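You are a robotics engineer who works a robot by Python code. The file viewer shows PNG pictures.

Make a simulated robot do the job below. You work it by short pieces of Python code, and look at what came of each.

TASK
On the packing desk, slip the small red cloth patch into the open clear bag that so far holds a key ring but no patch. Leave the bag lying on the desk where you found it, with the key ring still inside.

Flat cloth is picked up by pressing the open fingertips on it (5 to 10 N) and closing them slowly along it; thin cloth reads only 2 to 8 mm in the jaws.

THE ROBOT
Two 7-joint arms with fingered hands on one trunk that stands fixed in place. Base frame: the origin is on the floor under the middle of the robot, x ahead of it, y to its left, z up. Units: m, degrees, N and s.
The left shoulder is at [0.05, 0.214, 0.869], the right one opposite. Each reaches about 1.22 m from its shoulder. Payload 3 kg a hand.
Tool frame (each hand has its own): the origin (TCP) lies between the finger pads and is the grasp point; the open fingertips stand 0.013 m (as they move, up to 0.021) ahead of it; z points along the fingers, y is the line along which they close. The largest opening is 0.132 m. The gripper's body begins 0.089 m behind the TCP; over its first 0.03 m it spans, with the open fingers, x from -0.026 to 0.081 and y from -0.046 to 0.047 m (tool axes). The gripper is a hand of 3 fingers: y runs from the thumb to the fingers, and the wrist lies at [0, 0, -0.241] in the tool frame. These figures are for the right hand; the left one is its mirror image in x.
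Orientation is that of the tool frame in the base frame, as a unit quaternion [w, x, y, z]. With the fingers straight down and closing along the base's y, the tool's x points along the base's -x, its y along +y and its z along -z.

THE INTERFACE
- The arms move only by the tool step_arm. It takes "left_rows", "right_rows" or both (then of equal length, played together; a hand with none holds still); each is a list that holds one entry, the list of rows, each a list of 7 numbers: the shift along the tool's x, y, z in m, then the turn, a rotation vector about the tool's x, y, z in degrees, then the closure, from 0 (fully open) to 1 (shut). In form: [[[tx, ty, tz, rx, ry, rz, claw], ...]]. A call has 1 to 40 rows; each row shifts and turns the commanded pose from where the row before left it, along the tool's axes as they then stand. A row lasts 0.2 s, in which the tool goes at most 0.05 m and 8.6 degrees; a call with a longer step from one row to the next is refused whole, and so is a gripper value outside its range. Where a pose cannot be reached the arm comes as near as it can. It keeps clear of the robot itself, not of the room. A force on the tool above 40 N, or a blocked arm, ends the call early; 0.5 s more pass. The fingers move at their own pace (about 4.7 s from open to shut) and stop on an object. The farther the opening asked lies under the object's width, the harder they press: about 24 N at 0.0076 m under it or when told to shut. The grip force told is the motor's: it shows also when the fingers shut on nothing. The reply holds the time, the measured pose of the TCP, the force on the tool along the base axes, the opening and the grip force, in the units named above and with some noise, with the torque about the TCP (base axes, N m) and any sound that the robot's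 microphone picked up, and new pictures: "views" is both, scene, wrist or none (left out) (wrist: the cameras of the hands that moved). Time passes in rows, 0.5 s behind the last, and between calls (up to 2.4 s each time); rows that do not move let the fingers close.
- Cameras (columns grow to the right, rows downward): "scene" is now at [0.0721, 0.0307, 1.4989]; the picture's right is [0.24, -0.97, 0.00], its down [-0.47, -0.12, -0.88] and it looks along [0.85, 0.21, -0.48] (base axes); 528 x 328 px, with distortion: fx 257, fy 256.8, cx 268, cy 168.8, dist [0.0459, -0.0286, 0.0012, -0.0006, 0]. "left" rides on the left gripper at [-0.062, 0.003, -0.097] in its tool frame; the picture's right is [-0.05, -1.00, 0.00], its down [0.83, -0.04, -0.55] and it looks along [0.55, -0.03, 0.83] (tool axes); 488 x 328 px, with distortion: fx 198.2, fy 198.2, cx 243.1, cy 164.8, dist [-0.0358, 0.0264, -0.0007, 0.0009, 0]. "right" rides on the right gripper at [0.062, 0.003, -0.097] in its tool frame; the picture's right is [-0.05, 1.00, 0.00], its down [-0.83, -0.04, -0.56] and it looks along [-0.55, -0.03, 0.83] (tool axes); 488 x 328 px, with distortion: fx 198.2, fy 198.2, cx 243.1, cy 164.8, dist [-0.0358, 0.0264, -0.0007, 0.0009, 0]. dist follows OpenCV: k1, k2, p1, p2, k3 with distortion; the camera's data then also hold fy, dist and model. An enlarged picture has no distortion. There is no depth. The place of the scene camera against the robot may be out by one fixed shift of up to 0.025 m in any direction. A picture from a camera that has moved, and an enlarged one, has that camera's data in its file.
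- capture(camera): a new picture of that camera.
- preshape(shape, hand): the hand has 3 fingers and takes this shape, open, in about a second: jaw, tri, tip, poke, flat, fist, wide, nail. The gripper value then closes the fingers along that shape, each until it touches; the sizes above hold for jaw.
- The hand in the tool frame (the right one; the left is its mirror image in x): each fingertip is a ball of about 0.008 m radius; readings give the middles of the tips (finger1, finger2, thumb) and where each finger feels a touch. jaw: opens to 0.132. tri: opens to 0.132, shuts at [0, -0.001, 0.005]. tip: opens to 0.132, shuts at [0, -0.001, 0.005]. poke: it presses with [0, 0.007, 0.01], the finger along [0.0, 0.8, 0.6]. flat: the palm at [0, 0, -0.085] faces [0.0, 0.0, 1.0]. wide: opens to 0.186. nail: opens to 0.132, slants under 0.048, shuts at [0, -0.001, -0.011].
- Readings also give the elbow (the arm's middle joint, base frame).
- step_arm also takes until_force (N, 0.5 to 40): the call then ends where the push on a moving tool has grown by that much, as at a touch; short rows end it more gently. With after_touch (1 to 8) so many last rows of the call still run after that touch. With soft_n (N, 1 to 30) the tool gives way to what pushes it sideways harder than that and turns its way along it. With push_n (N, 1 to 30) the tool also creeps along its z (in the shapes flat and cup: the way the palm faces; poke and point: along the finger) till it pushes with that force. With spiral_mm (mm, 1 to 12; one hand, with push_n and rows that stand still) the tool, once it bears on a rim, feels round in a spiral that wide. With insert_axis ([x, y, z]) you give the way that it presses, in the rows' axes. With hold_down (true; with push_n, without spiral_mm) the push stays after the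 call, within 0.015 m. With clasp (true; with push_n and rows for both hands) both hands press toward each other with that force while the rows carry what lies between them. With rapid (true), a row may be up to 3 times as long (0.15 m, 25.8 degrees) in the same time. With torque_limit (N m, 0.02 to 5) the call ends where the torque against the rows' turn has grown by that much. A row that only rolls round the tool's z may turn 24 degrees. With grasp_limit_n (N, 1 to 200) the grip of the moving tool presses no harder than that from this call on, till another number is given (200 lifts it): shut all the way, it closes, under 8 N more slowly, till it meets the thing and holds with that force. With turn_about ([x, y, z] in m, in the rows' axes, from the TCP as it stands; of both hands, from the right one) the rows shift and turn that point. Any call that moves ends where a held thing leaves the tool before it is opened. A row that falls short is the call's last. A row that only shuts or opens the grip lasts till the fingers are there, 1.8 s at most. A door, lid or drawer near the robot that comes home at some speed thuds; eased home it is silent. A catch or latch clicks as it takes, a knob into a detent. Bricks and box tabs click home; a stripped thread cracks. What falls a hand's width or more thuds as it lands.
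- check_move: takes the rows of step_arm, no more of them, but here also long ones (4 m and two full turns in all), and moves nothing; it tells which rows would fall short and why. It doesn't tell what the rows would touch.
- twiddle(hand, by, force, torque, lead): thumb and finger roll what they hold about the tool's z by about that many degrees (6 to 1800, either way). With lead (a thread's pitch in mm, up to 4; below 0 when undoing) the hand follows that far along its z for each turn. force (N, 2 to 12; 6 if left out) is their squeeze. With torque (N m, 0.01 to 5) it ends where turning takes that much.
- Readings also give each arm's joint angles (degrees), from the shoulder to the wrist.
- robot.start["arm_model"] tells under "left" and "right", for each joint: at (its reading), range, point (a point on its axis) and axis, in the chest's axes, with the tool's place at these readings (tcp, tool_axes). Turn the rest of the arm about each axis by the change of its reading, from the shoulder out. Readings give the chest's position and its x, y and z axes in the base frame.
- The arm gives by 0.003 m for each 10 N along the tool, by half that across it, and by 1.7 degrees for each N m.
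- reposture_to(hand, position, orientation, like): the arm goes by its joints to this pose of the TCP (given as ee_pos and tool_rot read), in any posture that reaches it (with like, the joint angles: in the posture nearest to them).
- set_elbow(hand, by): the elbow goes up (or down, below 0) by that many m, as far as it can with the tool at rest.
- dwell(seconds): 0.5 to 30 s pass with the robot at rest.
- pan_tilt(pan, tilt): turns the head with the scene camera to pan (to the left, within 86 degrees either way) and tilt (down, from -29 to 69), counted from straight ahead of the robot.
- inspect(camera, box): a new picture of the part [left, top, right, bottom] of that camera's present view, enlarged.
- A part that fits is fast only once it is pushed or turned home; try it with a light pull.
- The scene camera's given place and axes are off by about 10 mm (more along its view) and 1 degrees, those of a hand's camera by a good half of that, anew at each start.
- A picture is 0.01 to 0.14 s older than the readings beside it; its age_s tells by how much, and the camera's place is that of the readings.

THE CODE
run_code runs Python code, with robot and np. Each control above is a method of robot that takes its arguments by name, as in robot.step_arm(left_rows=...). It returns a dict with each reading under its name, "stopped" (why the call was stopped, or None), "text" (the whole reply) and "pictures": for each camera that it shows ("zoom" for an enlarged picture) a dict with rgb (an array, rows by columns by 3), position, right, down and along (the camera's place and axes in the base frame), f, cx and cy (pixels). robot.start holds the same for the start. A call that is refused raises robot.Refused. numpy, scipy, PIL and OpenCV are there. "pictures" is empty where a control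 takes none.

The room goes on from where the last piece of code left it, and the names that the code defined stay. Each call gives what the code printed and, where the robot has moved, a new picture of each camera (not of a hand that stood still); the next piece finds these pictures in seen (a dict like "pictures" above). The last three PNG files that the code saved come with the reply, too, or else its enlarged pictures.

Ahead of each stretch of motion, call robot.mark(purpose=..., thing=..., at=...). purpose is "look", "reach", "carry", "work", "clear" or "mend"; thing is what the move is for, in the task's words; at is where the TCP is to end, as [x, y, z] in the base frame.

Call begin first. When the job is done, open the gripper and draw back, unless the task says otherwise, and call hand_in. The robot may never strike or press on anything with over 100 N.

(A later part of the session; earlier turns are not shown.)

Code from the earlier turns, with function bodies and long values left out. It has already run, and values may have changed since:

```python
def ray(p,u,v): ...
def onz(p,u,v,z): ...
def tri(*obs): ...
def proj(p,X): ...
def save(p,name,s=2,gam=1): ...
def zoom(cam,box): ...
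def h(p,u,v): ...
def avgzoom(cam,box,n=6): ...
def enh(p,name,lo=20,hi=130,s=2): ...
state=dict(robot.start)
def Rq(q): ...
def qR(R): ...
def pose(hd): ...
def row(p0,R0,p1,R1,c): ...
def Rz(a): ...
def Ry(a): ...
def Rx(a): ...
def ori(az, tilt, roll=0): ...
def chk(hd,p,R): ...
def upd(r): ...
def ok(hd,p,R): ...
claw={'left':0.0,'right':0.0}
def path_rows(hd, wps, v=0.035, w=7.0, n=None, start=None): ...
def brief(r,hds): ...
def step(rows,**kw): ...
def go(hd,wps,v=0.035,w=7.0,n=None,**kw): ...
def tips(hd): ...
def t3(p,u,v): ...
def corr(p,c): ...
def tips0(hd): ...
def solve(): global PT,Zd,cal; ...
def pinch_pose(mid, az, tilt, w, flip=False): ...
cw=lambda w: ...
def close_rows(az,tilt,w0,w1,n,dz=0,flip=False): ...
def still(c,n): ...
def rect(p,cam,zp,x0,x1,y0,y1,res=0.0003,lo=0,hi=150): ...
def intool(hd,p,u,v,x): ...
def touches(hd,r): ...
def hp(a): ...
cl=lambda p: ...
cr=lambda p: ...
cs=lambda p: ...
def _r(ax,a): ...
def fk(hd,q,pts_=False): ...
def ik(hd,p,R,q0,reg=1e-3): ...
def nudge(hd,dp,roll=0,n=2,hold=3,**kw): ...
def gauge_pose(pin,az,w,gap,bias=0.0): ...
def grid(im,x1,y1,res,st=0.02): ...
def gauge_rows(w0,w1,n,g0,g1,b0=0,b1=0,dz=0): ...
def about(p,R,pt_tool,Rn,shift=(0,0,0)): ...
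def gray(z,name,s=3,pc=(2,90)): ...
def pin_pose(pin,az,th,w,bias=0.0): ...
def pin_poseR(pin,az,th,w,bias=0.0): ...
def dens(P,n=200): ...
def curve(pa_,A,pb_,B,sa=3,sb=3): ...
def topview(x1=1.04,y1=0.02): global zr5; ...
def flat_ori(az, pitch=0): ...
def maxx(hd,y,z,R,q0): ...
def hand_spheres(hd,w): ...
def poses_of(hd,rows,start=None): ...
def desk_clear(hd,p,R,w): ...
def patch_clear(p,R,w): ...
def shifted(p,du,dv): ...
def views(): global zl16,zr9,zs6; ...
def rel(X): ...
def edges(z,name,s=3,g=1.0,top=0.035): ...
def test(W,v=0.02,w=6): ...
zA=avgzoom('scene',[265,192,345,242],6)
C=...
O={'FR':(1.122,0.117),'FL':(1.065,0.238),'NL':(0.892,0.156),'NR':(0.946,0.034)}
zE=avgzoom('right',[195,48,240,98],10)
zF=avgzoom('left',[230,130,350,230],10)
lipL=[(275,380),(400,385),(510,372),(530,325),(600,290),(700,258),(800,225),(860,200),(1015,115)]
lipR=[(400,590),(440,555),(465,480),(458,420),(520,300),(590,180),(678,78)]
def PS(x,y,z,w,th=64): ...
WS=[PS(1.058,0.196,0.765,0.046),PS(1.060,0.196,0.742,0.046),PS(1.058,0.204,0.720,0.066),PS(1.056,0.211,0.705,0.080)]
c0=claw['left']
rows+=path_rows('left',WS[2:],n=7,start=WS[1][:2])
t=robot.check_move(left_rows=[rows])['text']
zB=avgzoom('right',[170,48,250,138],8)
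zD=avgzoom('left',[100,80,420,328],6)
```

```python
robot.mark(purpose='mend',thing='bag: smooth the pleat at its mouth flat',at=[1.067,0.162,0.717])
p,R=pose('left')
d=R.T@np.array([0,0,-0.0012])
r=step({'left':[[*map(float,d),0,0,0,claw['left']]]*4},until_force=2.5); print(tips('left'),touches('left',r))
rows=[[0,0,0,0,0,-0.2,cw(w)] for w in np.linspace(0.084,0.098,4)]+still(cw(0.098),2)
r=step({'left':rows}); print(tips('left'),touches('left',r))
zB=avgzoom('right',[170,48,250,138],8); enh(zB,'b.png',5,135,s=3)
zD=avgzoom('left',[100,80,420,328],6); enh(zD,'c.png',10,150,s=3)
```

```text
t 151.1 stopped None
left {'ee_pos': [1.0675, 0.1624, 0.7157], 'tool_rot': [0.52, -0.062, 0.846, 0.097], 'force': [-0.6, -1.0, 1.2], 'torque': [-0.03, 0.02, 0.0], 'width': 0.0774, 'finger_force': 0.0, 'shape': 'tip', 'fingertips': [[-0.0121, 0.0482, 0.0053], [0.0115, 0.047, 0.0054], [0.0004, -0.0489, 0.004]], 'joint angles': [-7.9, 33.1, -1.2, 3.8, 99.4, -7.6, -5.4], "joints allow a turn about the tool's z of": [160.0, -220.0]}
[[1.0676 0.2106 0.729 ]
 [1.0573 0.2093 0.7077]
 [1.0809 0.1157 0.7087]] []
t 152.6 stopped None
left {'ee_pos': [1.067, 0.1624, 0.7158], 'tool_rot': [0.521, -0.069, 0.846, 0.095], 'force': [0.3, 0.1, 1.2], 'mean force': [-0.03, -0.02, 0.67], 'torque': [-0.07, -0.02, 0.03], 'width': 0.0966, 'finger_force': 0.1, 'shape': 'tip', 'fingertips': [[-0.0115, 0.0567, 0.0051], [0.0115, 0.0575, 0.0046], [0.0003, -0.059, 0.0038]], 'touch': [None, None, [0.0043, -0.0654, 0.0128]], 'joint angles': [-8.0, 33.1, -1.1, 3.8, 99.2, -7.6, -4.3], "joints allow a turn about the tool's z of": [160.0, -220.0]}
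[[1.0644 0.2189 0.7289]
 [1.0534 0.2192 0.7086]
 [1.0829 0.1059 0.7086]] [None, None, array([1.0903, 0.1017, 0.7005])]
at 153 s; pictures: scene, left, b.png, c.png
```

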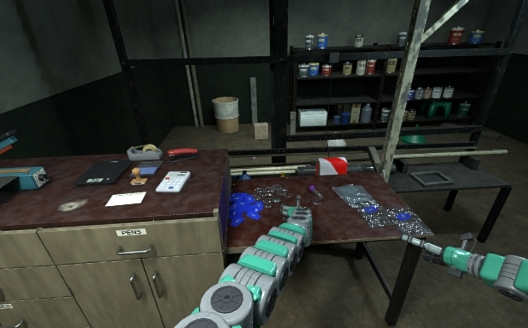

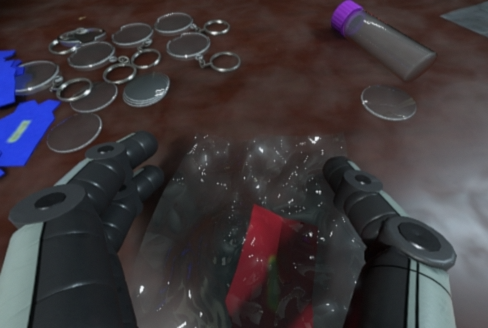

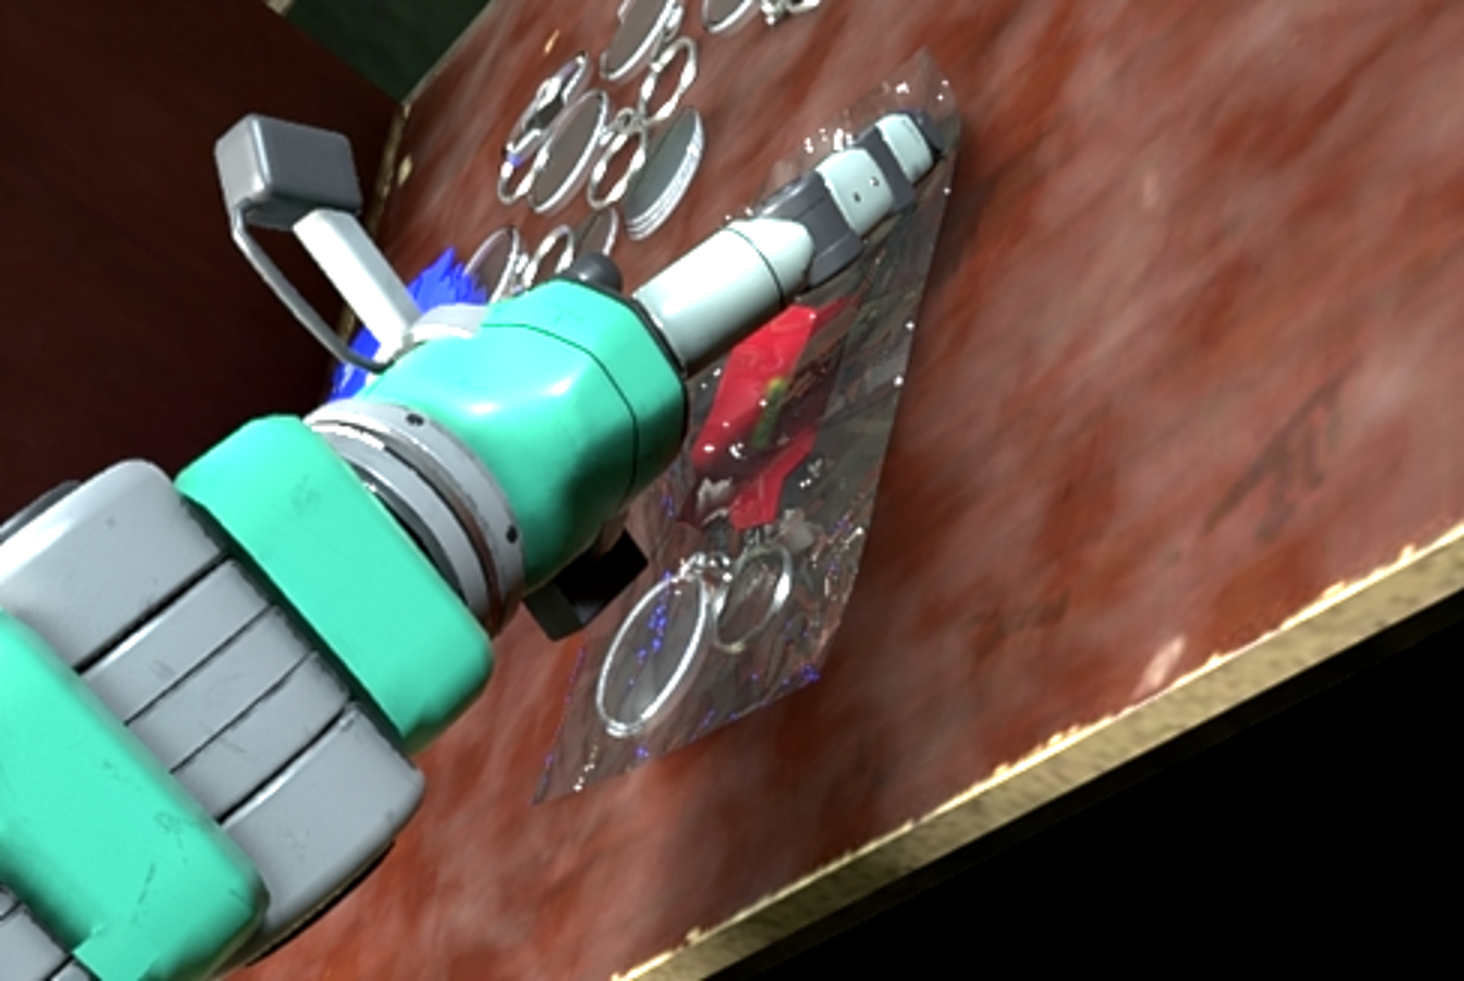

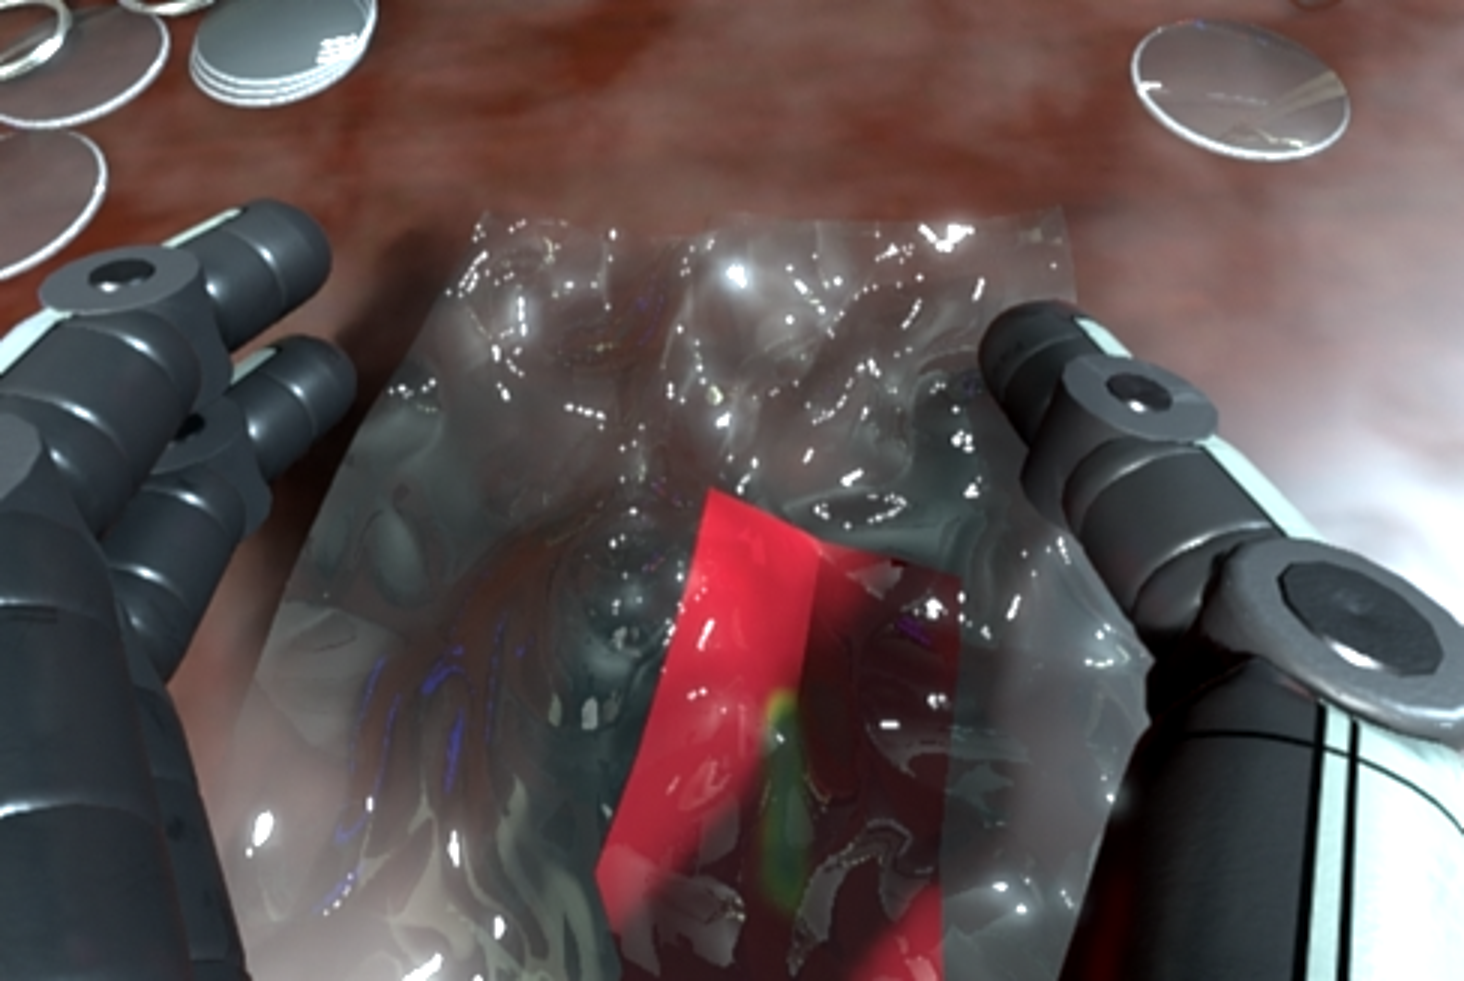

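```python
FRq=tri(t3(cr(zB),925,47),t3(cl(zD),1060,205)); print('FR',FRq)
print('FL',[onz(*t3(cl(zD),487,210),z).round(3) for z in (0.70,0.71,0.72,0.73)])
print('NL',[onz(*t3(cr(zB),532,805),z).round(3) for z in (0.70,0.705)],'NR',[onz(*t3(cr(zB),820,682),z).round(3) for z in (0.70,0.705,0.71)])
print('disc',onz(*t3(cr(zB),650,657),0.705).round(3))
zA=avgzoom('scene',[265,192,345,242],6); enh(zA,'a.png',10,160,s=3)
zF=avgzoom('left',[170,110,370,230],10); enh(zF,'b.png',25,110,s=3)
```

```text
FR (array([1.11095366, 0.10329179, 0.71397598]), [0.0014, 0.0014])
FL [array([1.099, 0.207, 0.7  ]), array([1.091, 0.202, 0.71 ]), array([1.084, 0.196, 0.72 ]), array([1.077, 0.191, 0.73 ])]
NL [array([0.916, 0.21 , 0.7  ]), array([0.912, 0.198, 0.705])] NR [array([0.935, 0.077, 0.7  ]), array([0.931, 0.068, 0.705]), array([0.927, 0.059, 0.71 ])]
disc [0.952 0.158 0.705]
at 153 s; pictures: a.png, b.png
```

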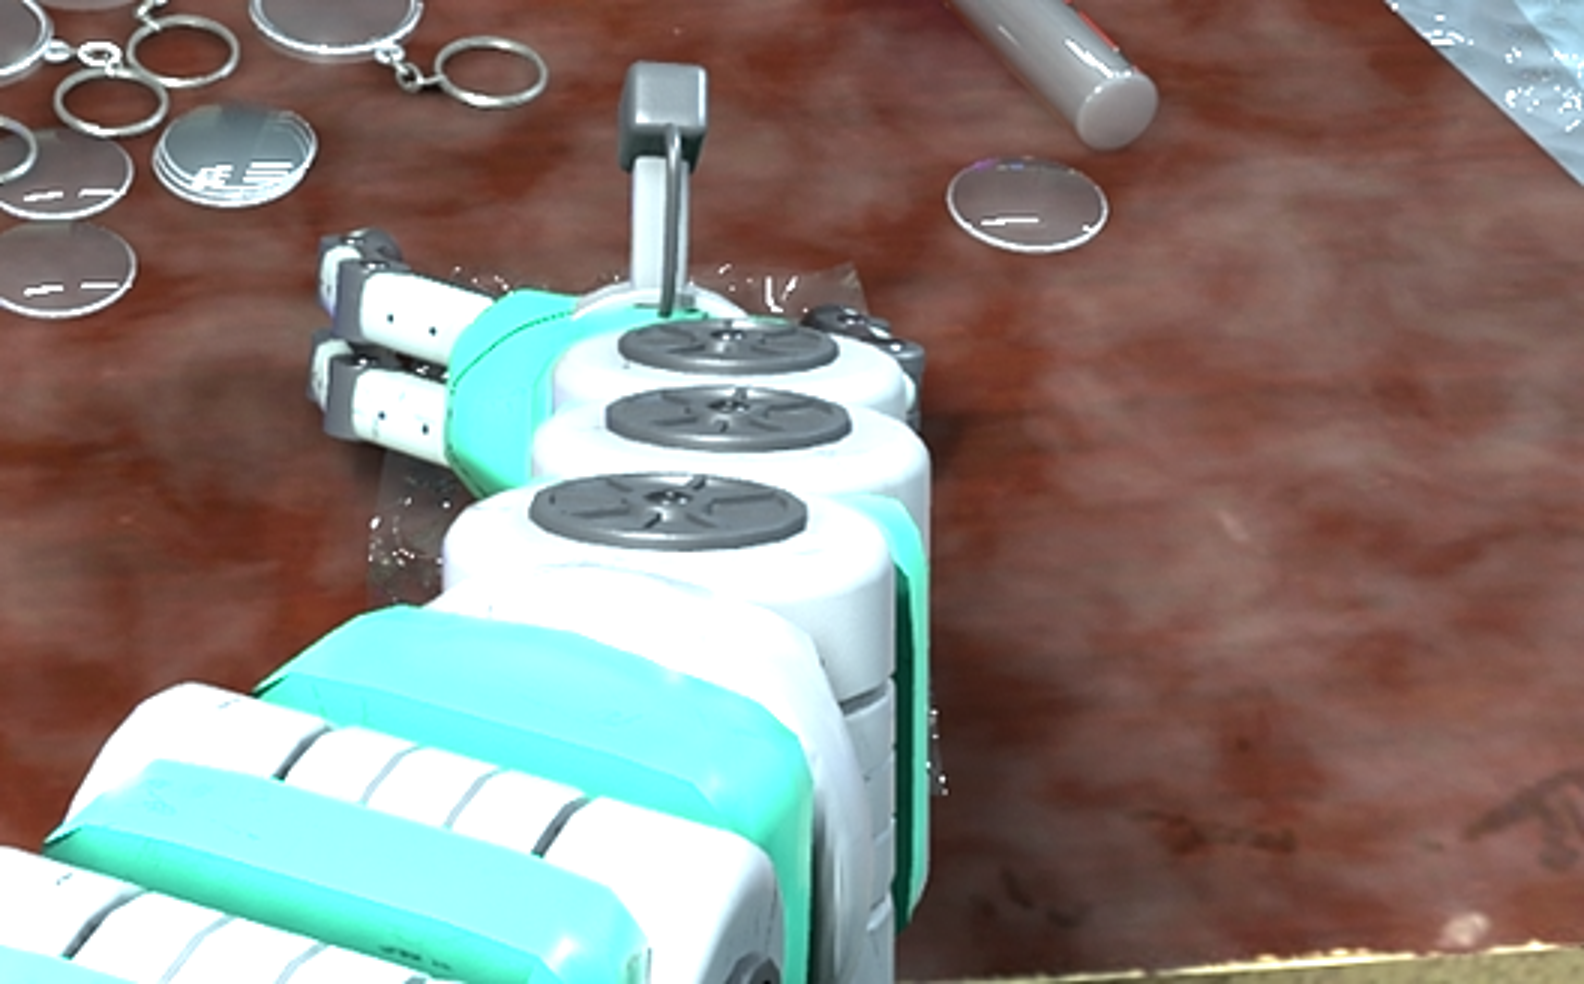

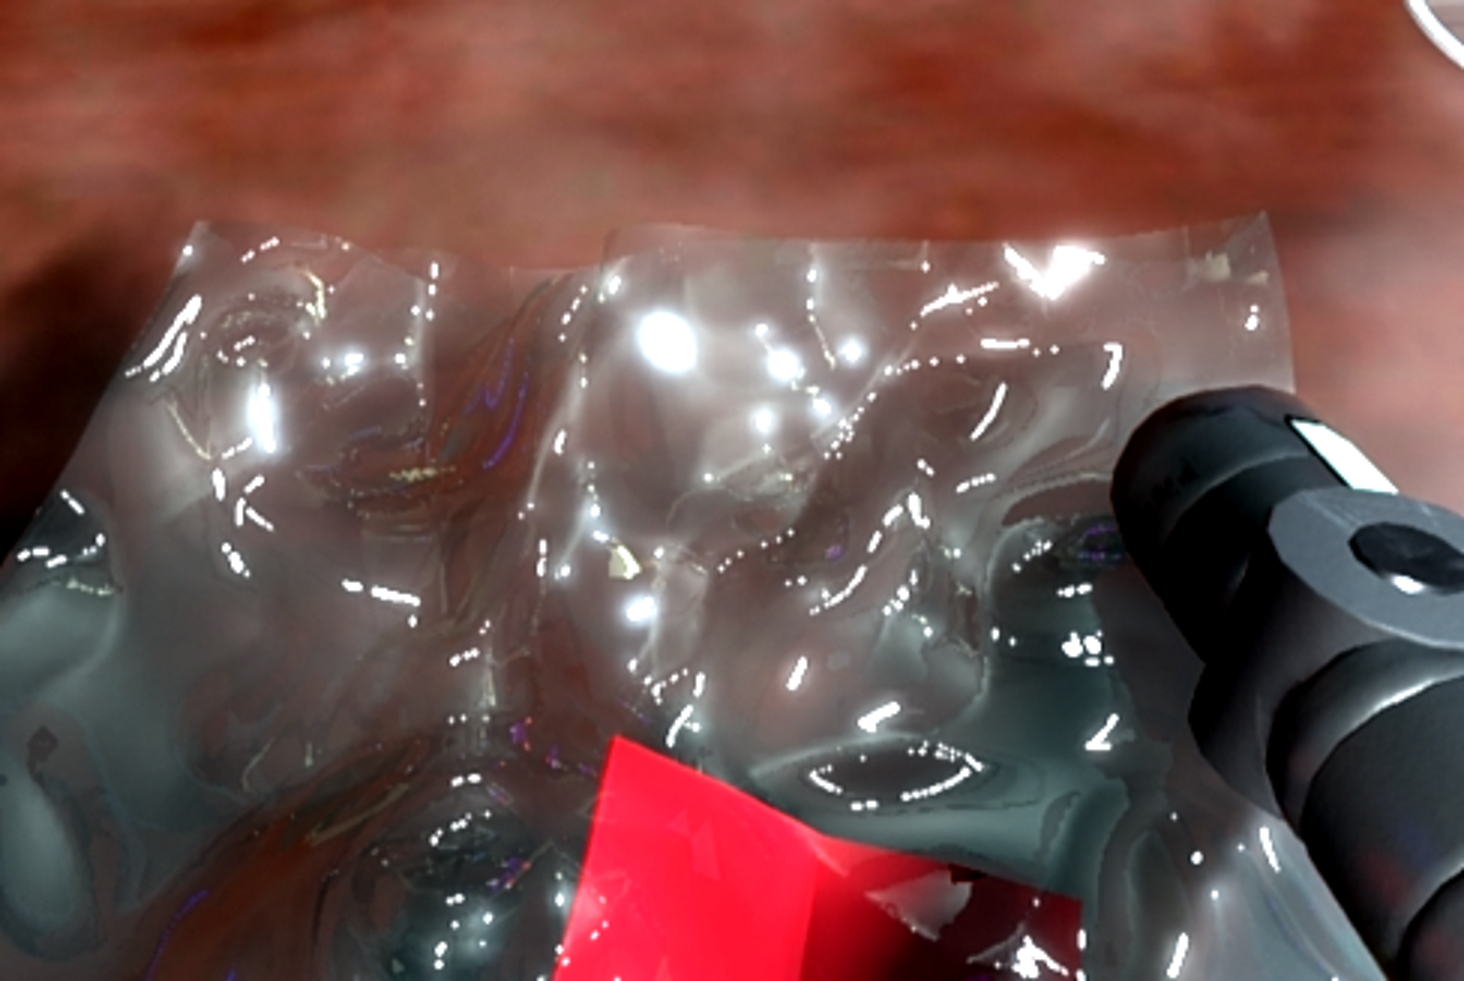

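```python
p,R=pose('left'); th_t=np.array(state['left_fingertips'][2]); th=p+R@th_t
Rn=Rz(4)@R@Rz(2.0)
pn=th+np.array([-0.011,0.033,-0.0003])-Rn@th_t
print(pn,(pn+np.array(state['left_fingertips'])@Rn.T).round(3))
robot.mark(purpose='mend',thing='bag back to its place on the desk',at=[float(x) for x in pn])
r=go('left',[(pn,Rn,claw['left'])],n=8)
print(tips('left'),touches('left',r))
zB=avgzoom('right',[170,48,250,138],8); enh(zB,'b.png',5,135,s=3)
zD=avgzoom('left',[60,80,420,328],6); enh(zD,'c.png',10,150,s=3)
```

```text
[1.05302861 0.19421118 0.71733611] [[1.047 0.25  0.732]
 [1.036 0.25  0.712]
 [1.072 0.139 0.708]]
t 154.4 stopped None
left {'ee_pos': [1.0531, 0.1926, 0.7179], 'tool_rot': [0.517, -0.082, 0.844, 0.119], 'force': [0.3, -0.7, 2.2], 'torque': [-0.12, -0.04, 0.06], 'width': 0.0974, 'finger_force': 0.1, 'shape': 'tip', 'fingertips': [[-0.0115, 0.0567, 0.0051], [0.0115, 0.0575, 0.0046], [0.0003, -0.059, 0.0038]], 'touch': [None, None, [0.0049, -0.0651, 0.013]], 'joint angles': [-9.5, 31.7, 0.5, 6.0, 88.5, -8.0, 6.8], "joints allow a turn about the tool's z of": [180.0, -190.0]}
[[1.0478 0.2486 0.7325]
 [1.0368 0.2488 0.7123]
 [1.0716 0.1371 0.7091]] [None, None, array([1.079 , 0.1339, 0.7003])]
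at 154 s; pictures: scene, left, b.png, c.png
```

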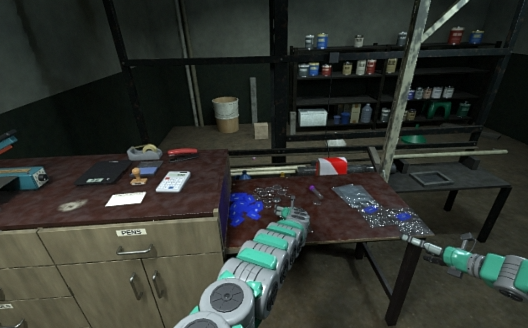

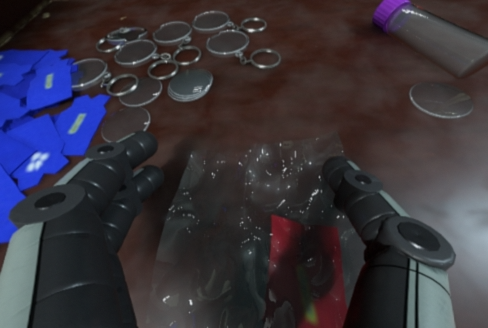

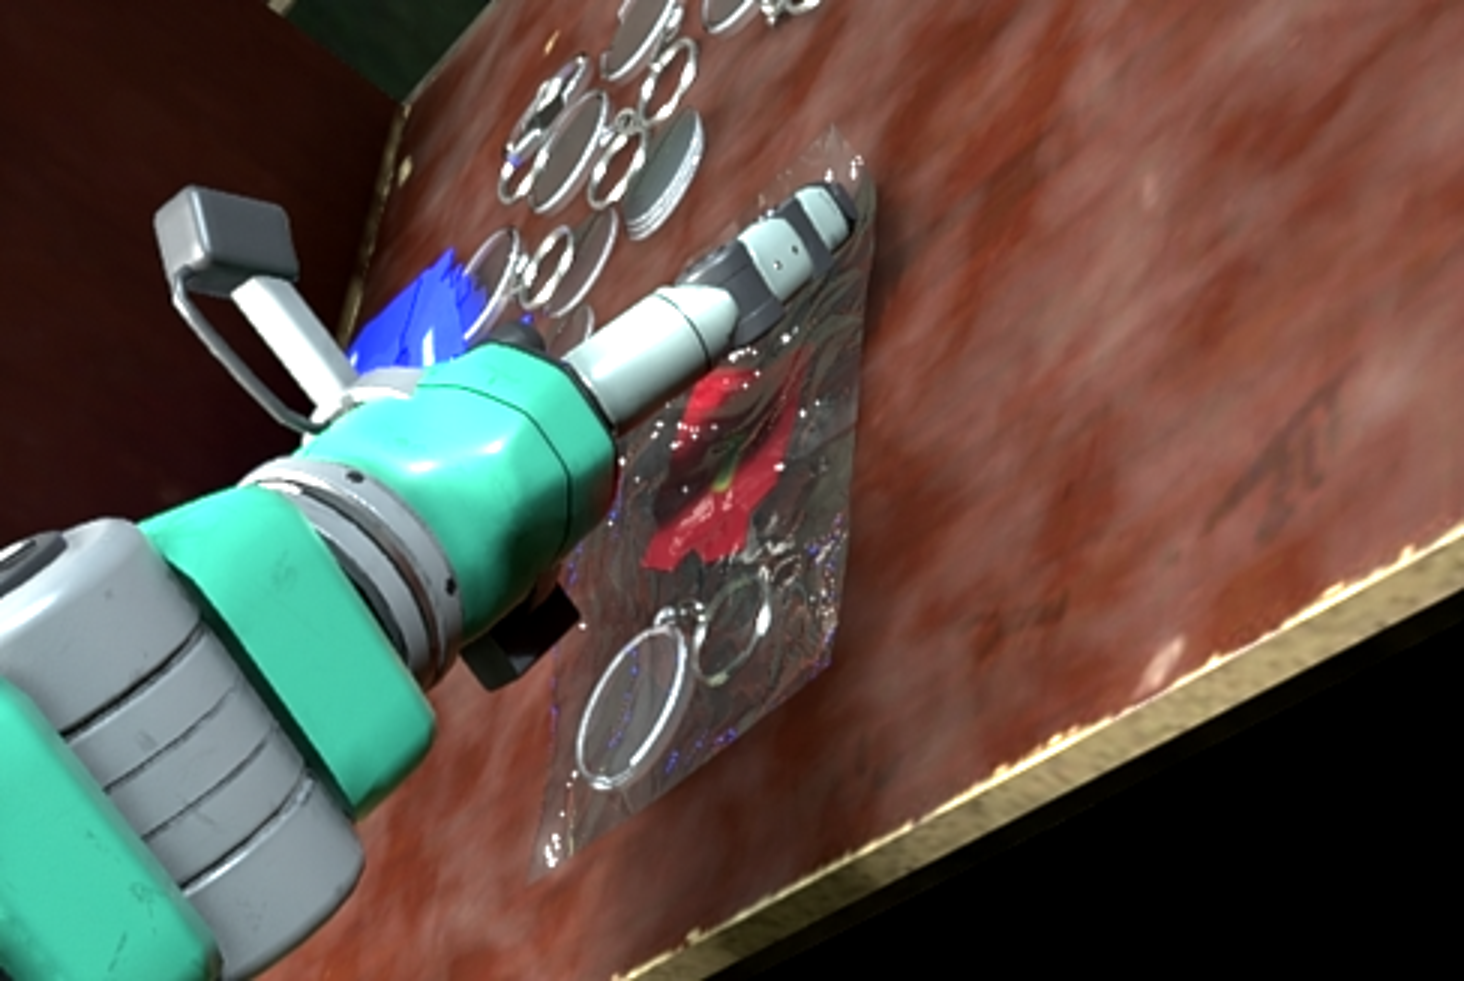

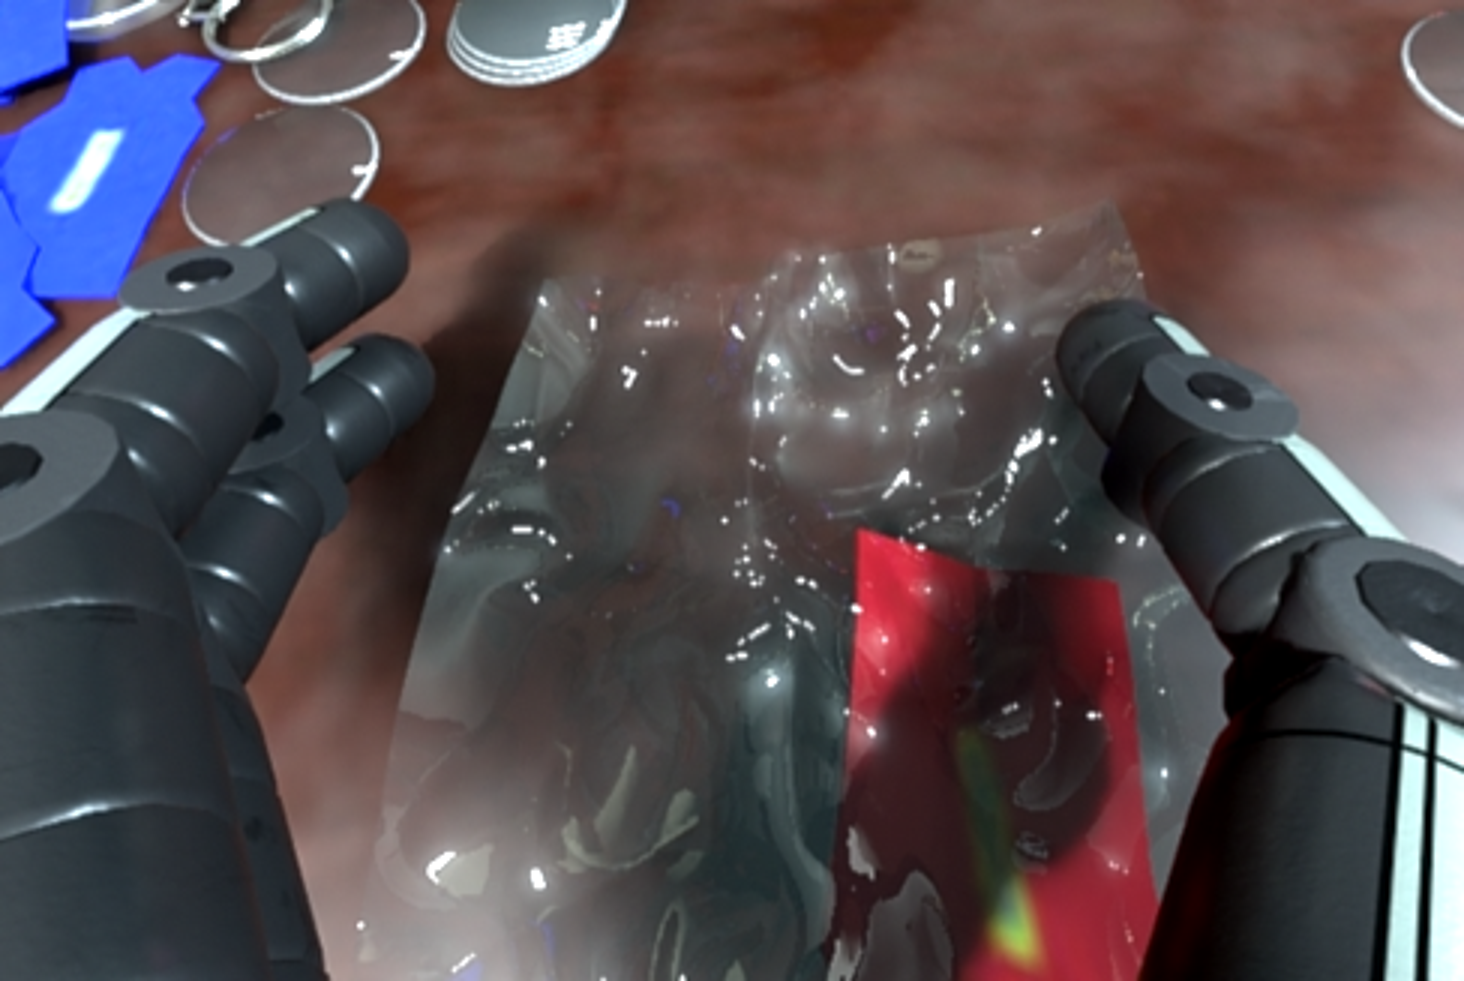

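```python
p,R=pose('left')
robot.mark(purpose='clear',thing='bag',at=[0.94,0.19,0.90])
W5=[(p+np.array([-0.002,0,0.05]),R,claw['left']),((0.94,0.19,0.90),ori(8,55,3),0.0)]
r=go('left',W5,n=11)
zB=avgzoom('right',[170,48,250,138],8); enh(zB,'b.png',5,135,s=3)
pl=robot.capture(camera='left')['pictures']['left']; u,v=proj(cl(pl),(0.99,0.145,0.71)); print(u,v)
zD=avgzoom('left',[int(u-100),int(v-75),int(u+100),int(v+85)],8); enh(zD,'c.png',10,150,s=3)
```

```text
t 157.2 stopped None
left {'ee_pos': [0.9418, 0.1898, 0.8987], 'tool_rot': [0.456, -0.043, 0.887, 0.052], 'force': [0.5, -0.7, -0.1], 'torque': [0.03, 0.05, 0.04], 'width': 0.1314, 'finger_force': 0.1, 'shape': 'tip', 'fingertips': [[-0.0117, 0.074, 0.0053], [0.0119, 0.0739, 0.0056], [0.0006, -0.0748, 0.0035]], 'joint angles': [-21.2, 17.6, 13.9, 17.9, 73.0, -5.4, 4.5], "joints allow a turn about the tool's z of": [190.0, -230.0]}
277.6727771829849 185.87810854657334
at 157 s; pictures: scene, left, b.png, c.png
```

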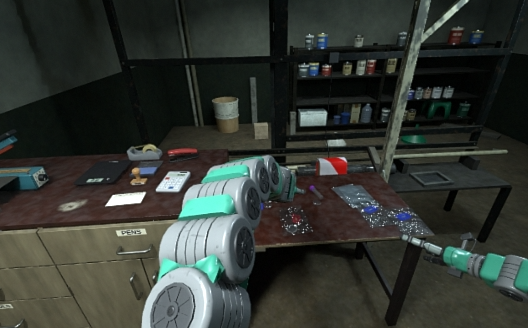

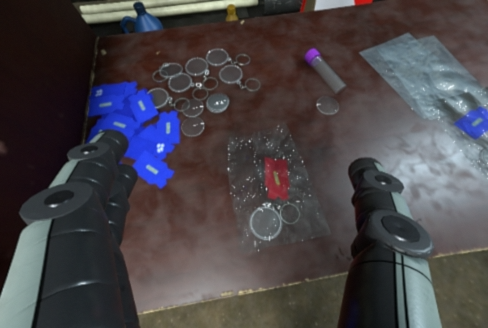

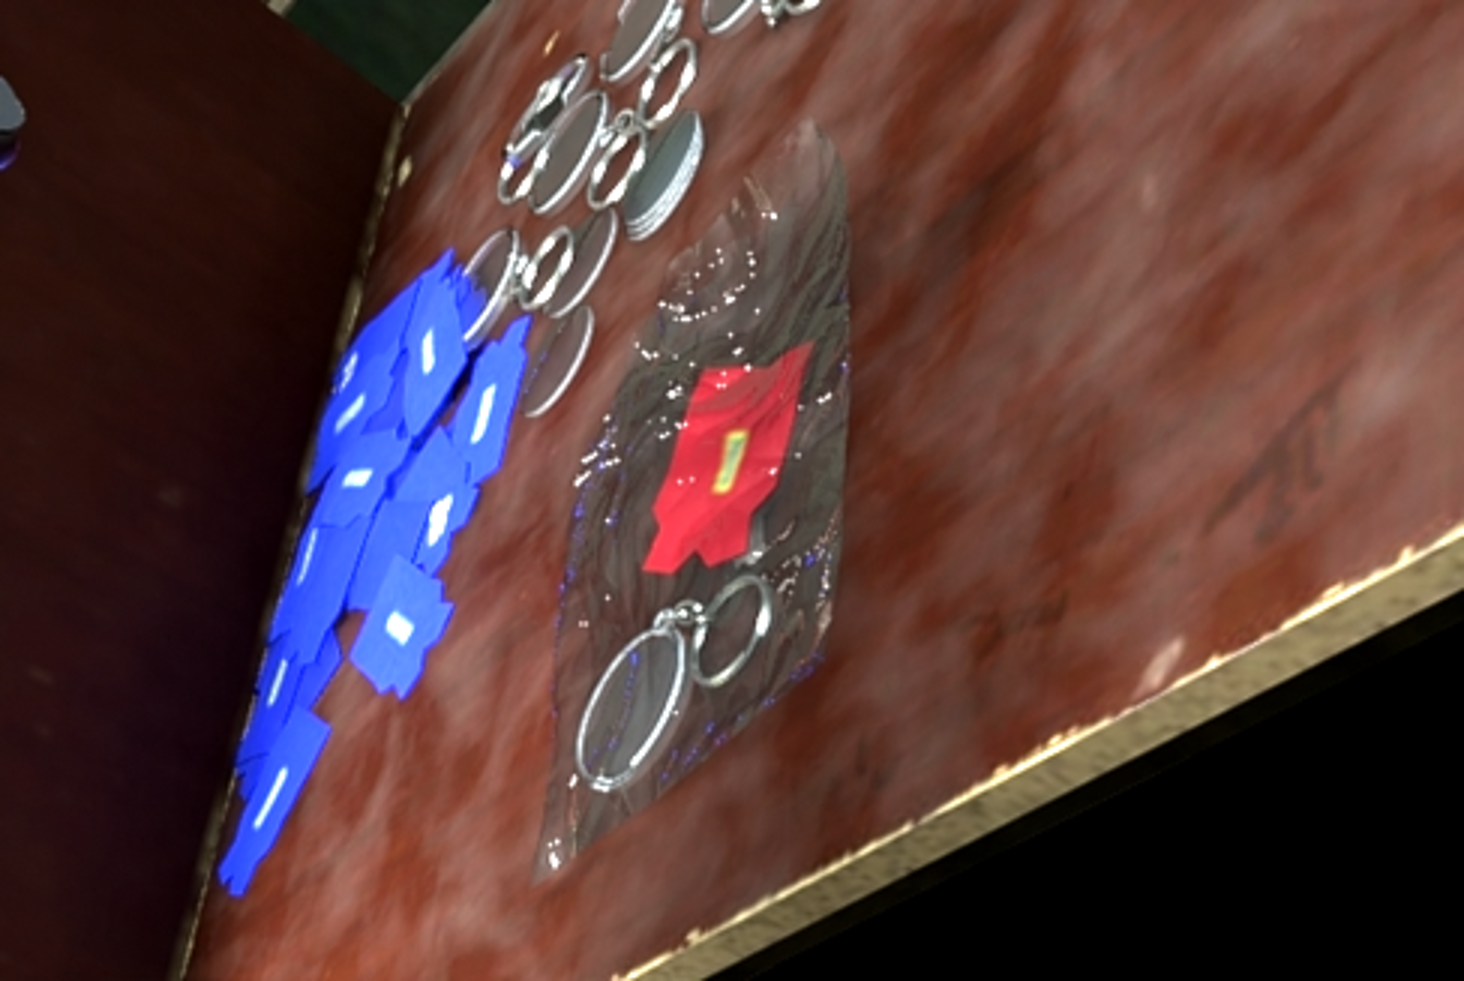

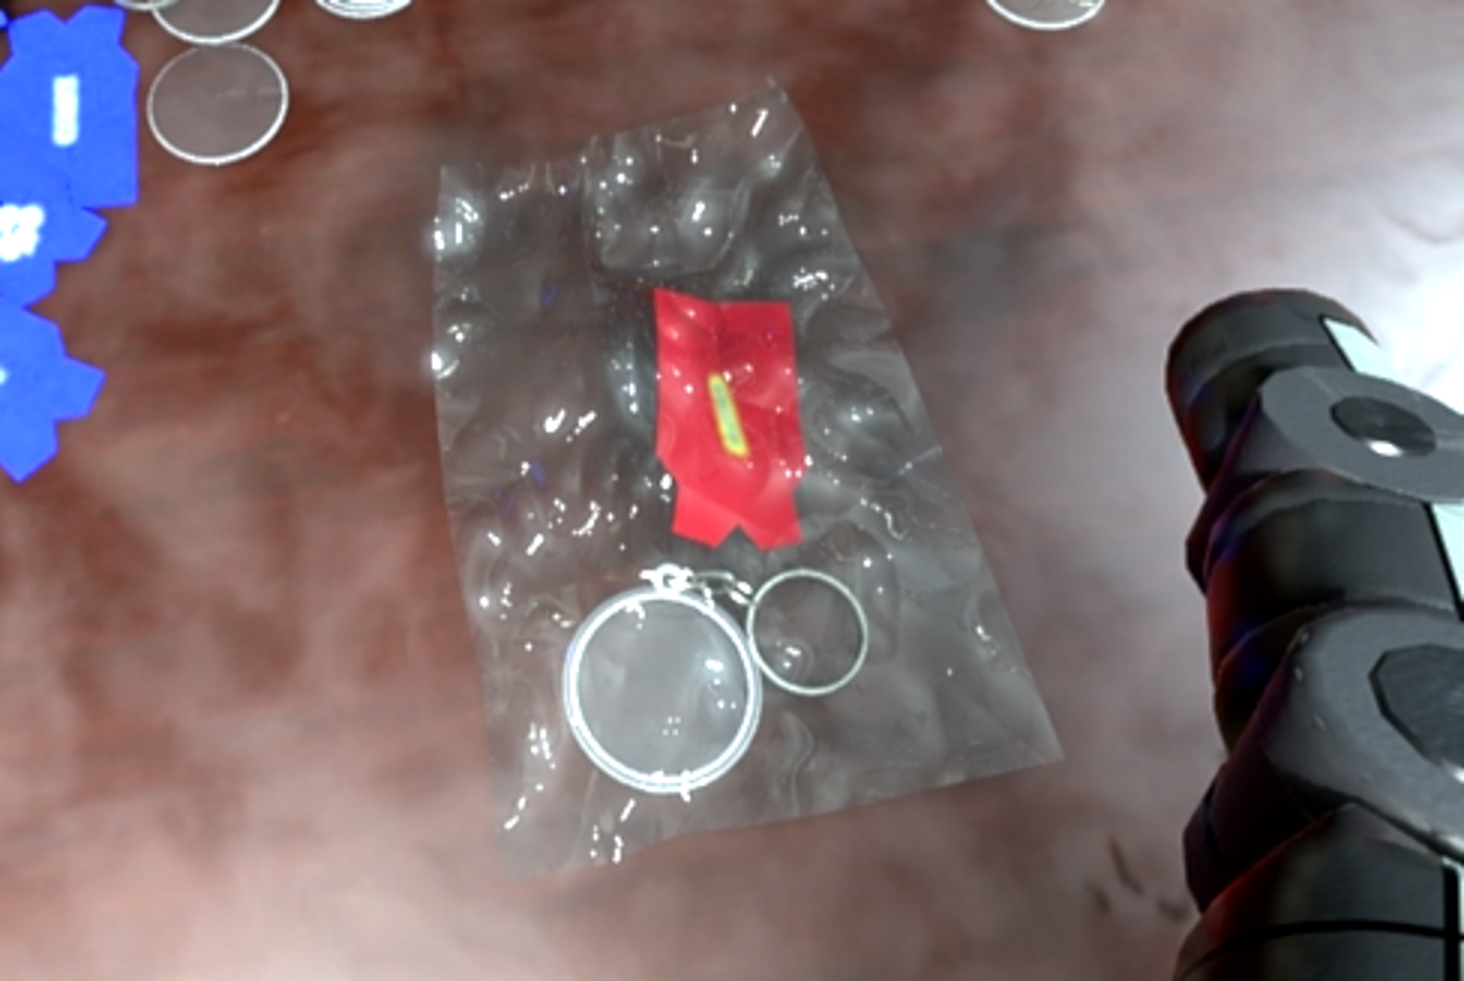

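```python
C={'FR':tri(t3(cr(zB),810,118),t3(cl(zD),773,76)),'FL':tri(t3(cr(zB),645,325),t3(cl(zD),441,167)),
   'NL':tri(t3(cr(zB),530,888),t3(cl(zD),510,880)),'NR':tri(t3(cr(zB),822,670),t3(cl(zD),1064,758))}
for k,(X,e) in C.items(): print(k,X.round(3),e,'off',np.linalg.norm(X[:2]-O[k]).round(3))
cen=np.mean([c[0] for c in C.values()],0); ax=(C['FR'][0]+C['FL'][0]-C['NL'][0]-C['NR'][0])/2
print('centre',cen.round(3),np.linalg.norm(cen[:2]-[1.006,0.136]).round(3),'az',np.degrees(np.arctan2(ax[1],ax[0])).round(1))
print('patch rear',tri(t3(cr(zB),811,343),t3(cl(zD),790,303)))
zA=avgzoom('scene',[250,150,440,268],4); enh(zA,'a.png',5,200,s=3)
```

```text
FR [1.102 0.144 0.719] [0.0012, 0.0012] off 0.034
FL [1.07  0.233 0.706] [0.0037, 0.0037] off 0.007
NL [0.887 0.187 0.703] [0.0008, 0.0008] off 0.031
NR [0.931 0.063 0.708] [0.0006, 0.0006] off 0.032
centre [0.997 0.157 0.709] 0.022 az 20.0
patch rear (array([1.04038513, 0.13248534, 0.70318448]), [0.001, 0.001])
at 157 s; pictures: a.png
```

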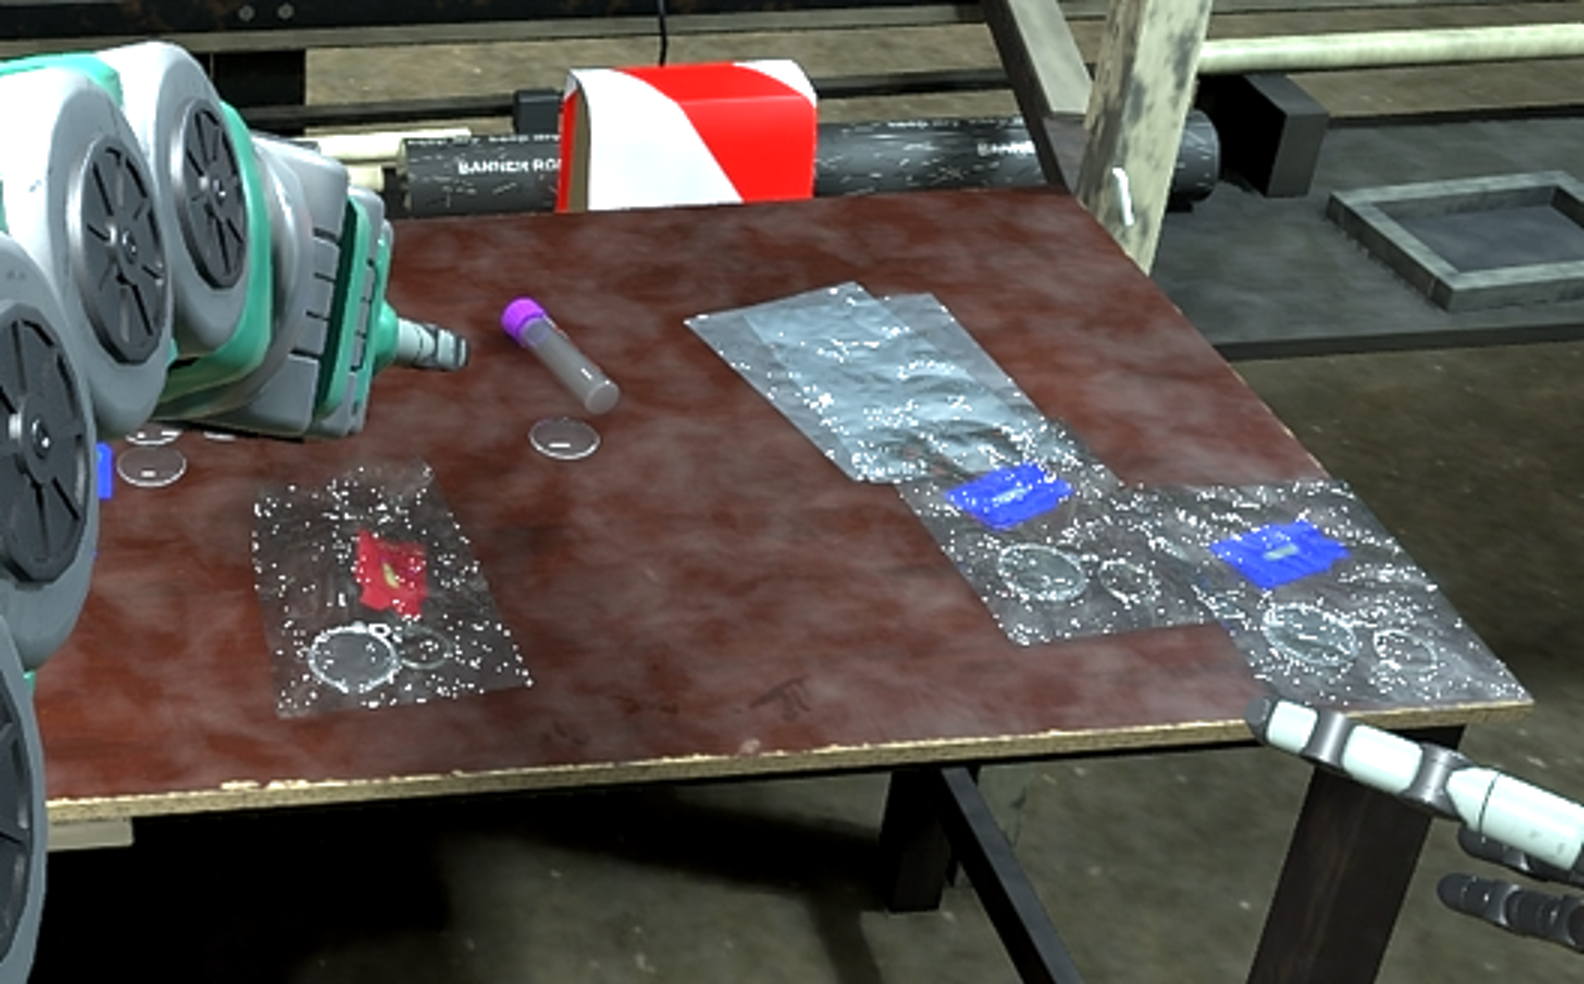

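Request:
hand_in()

```text
Handed in.
```

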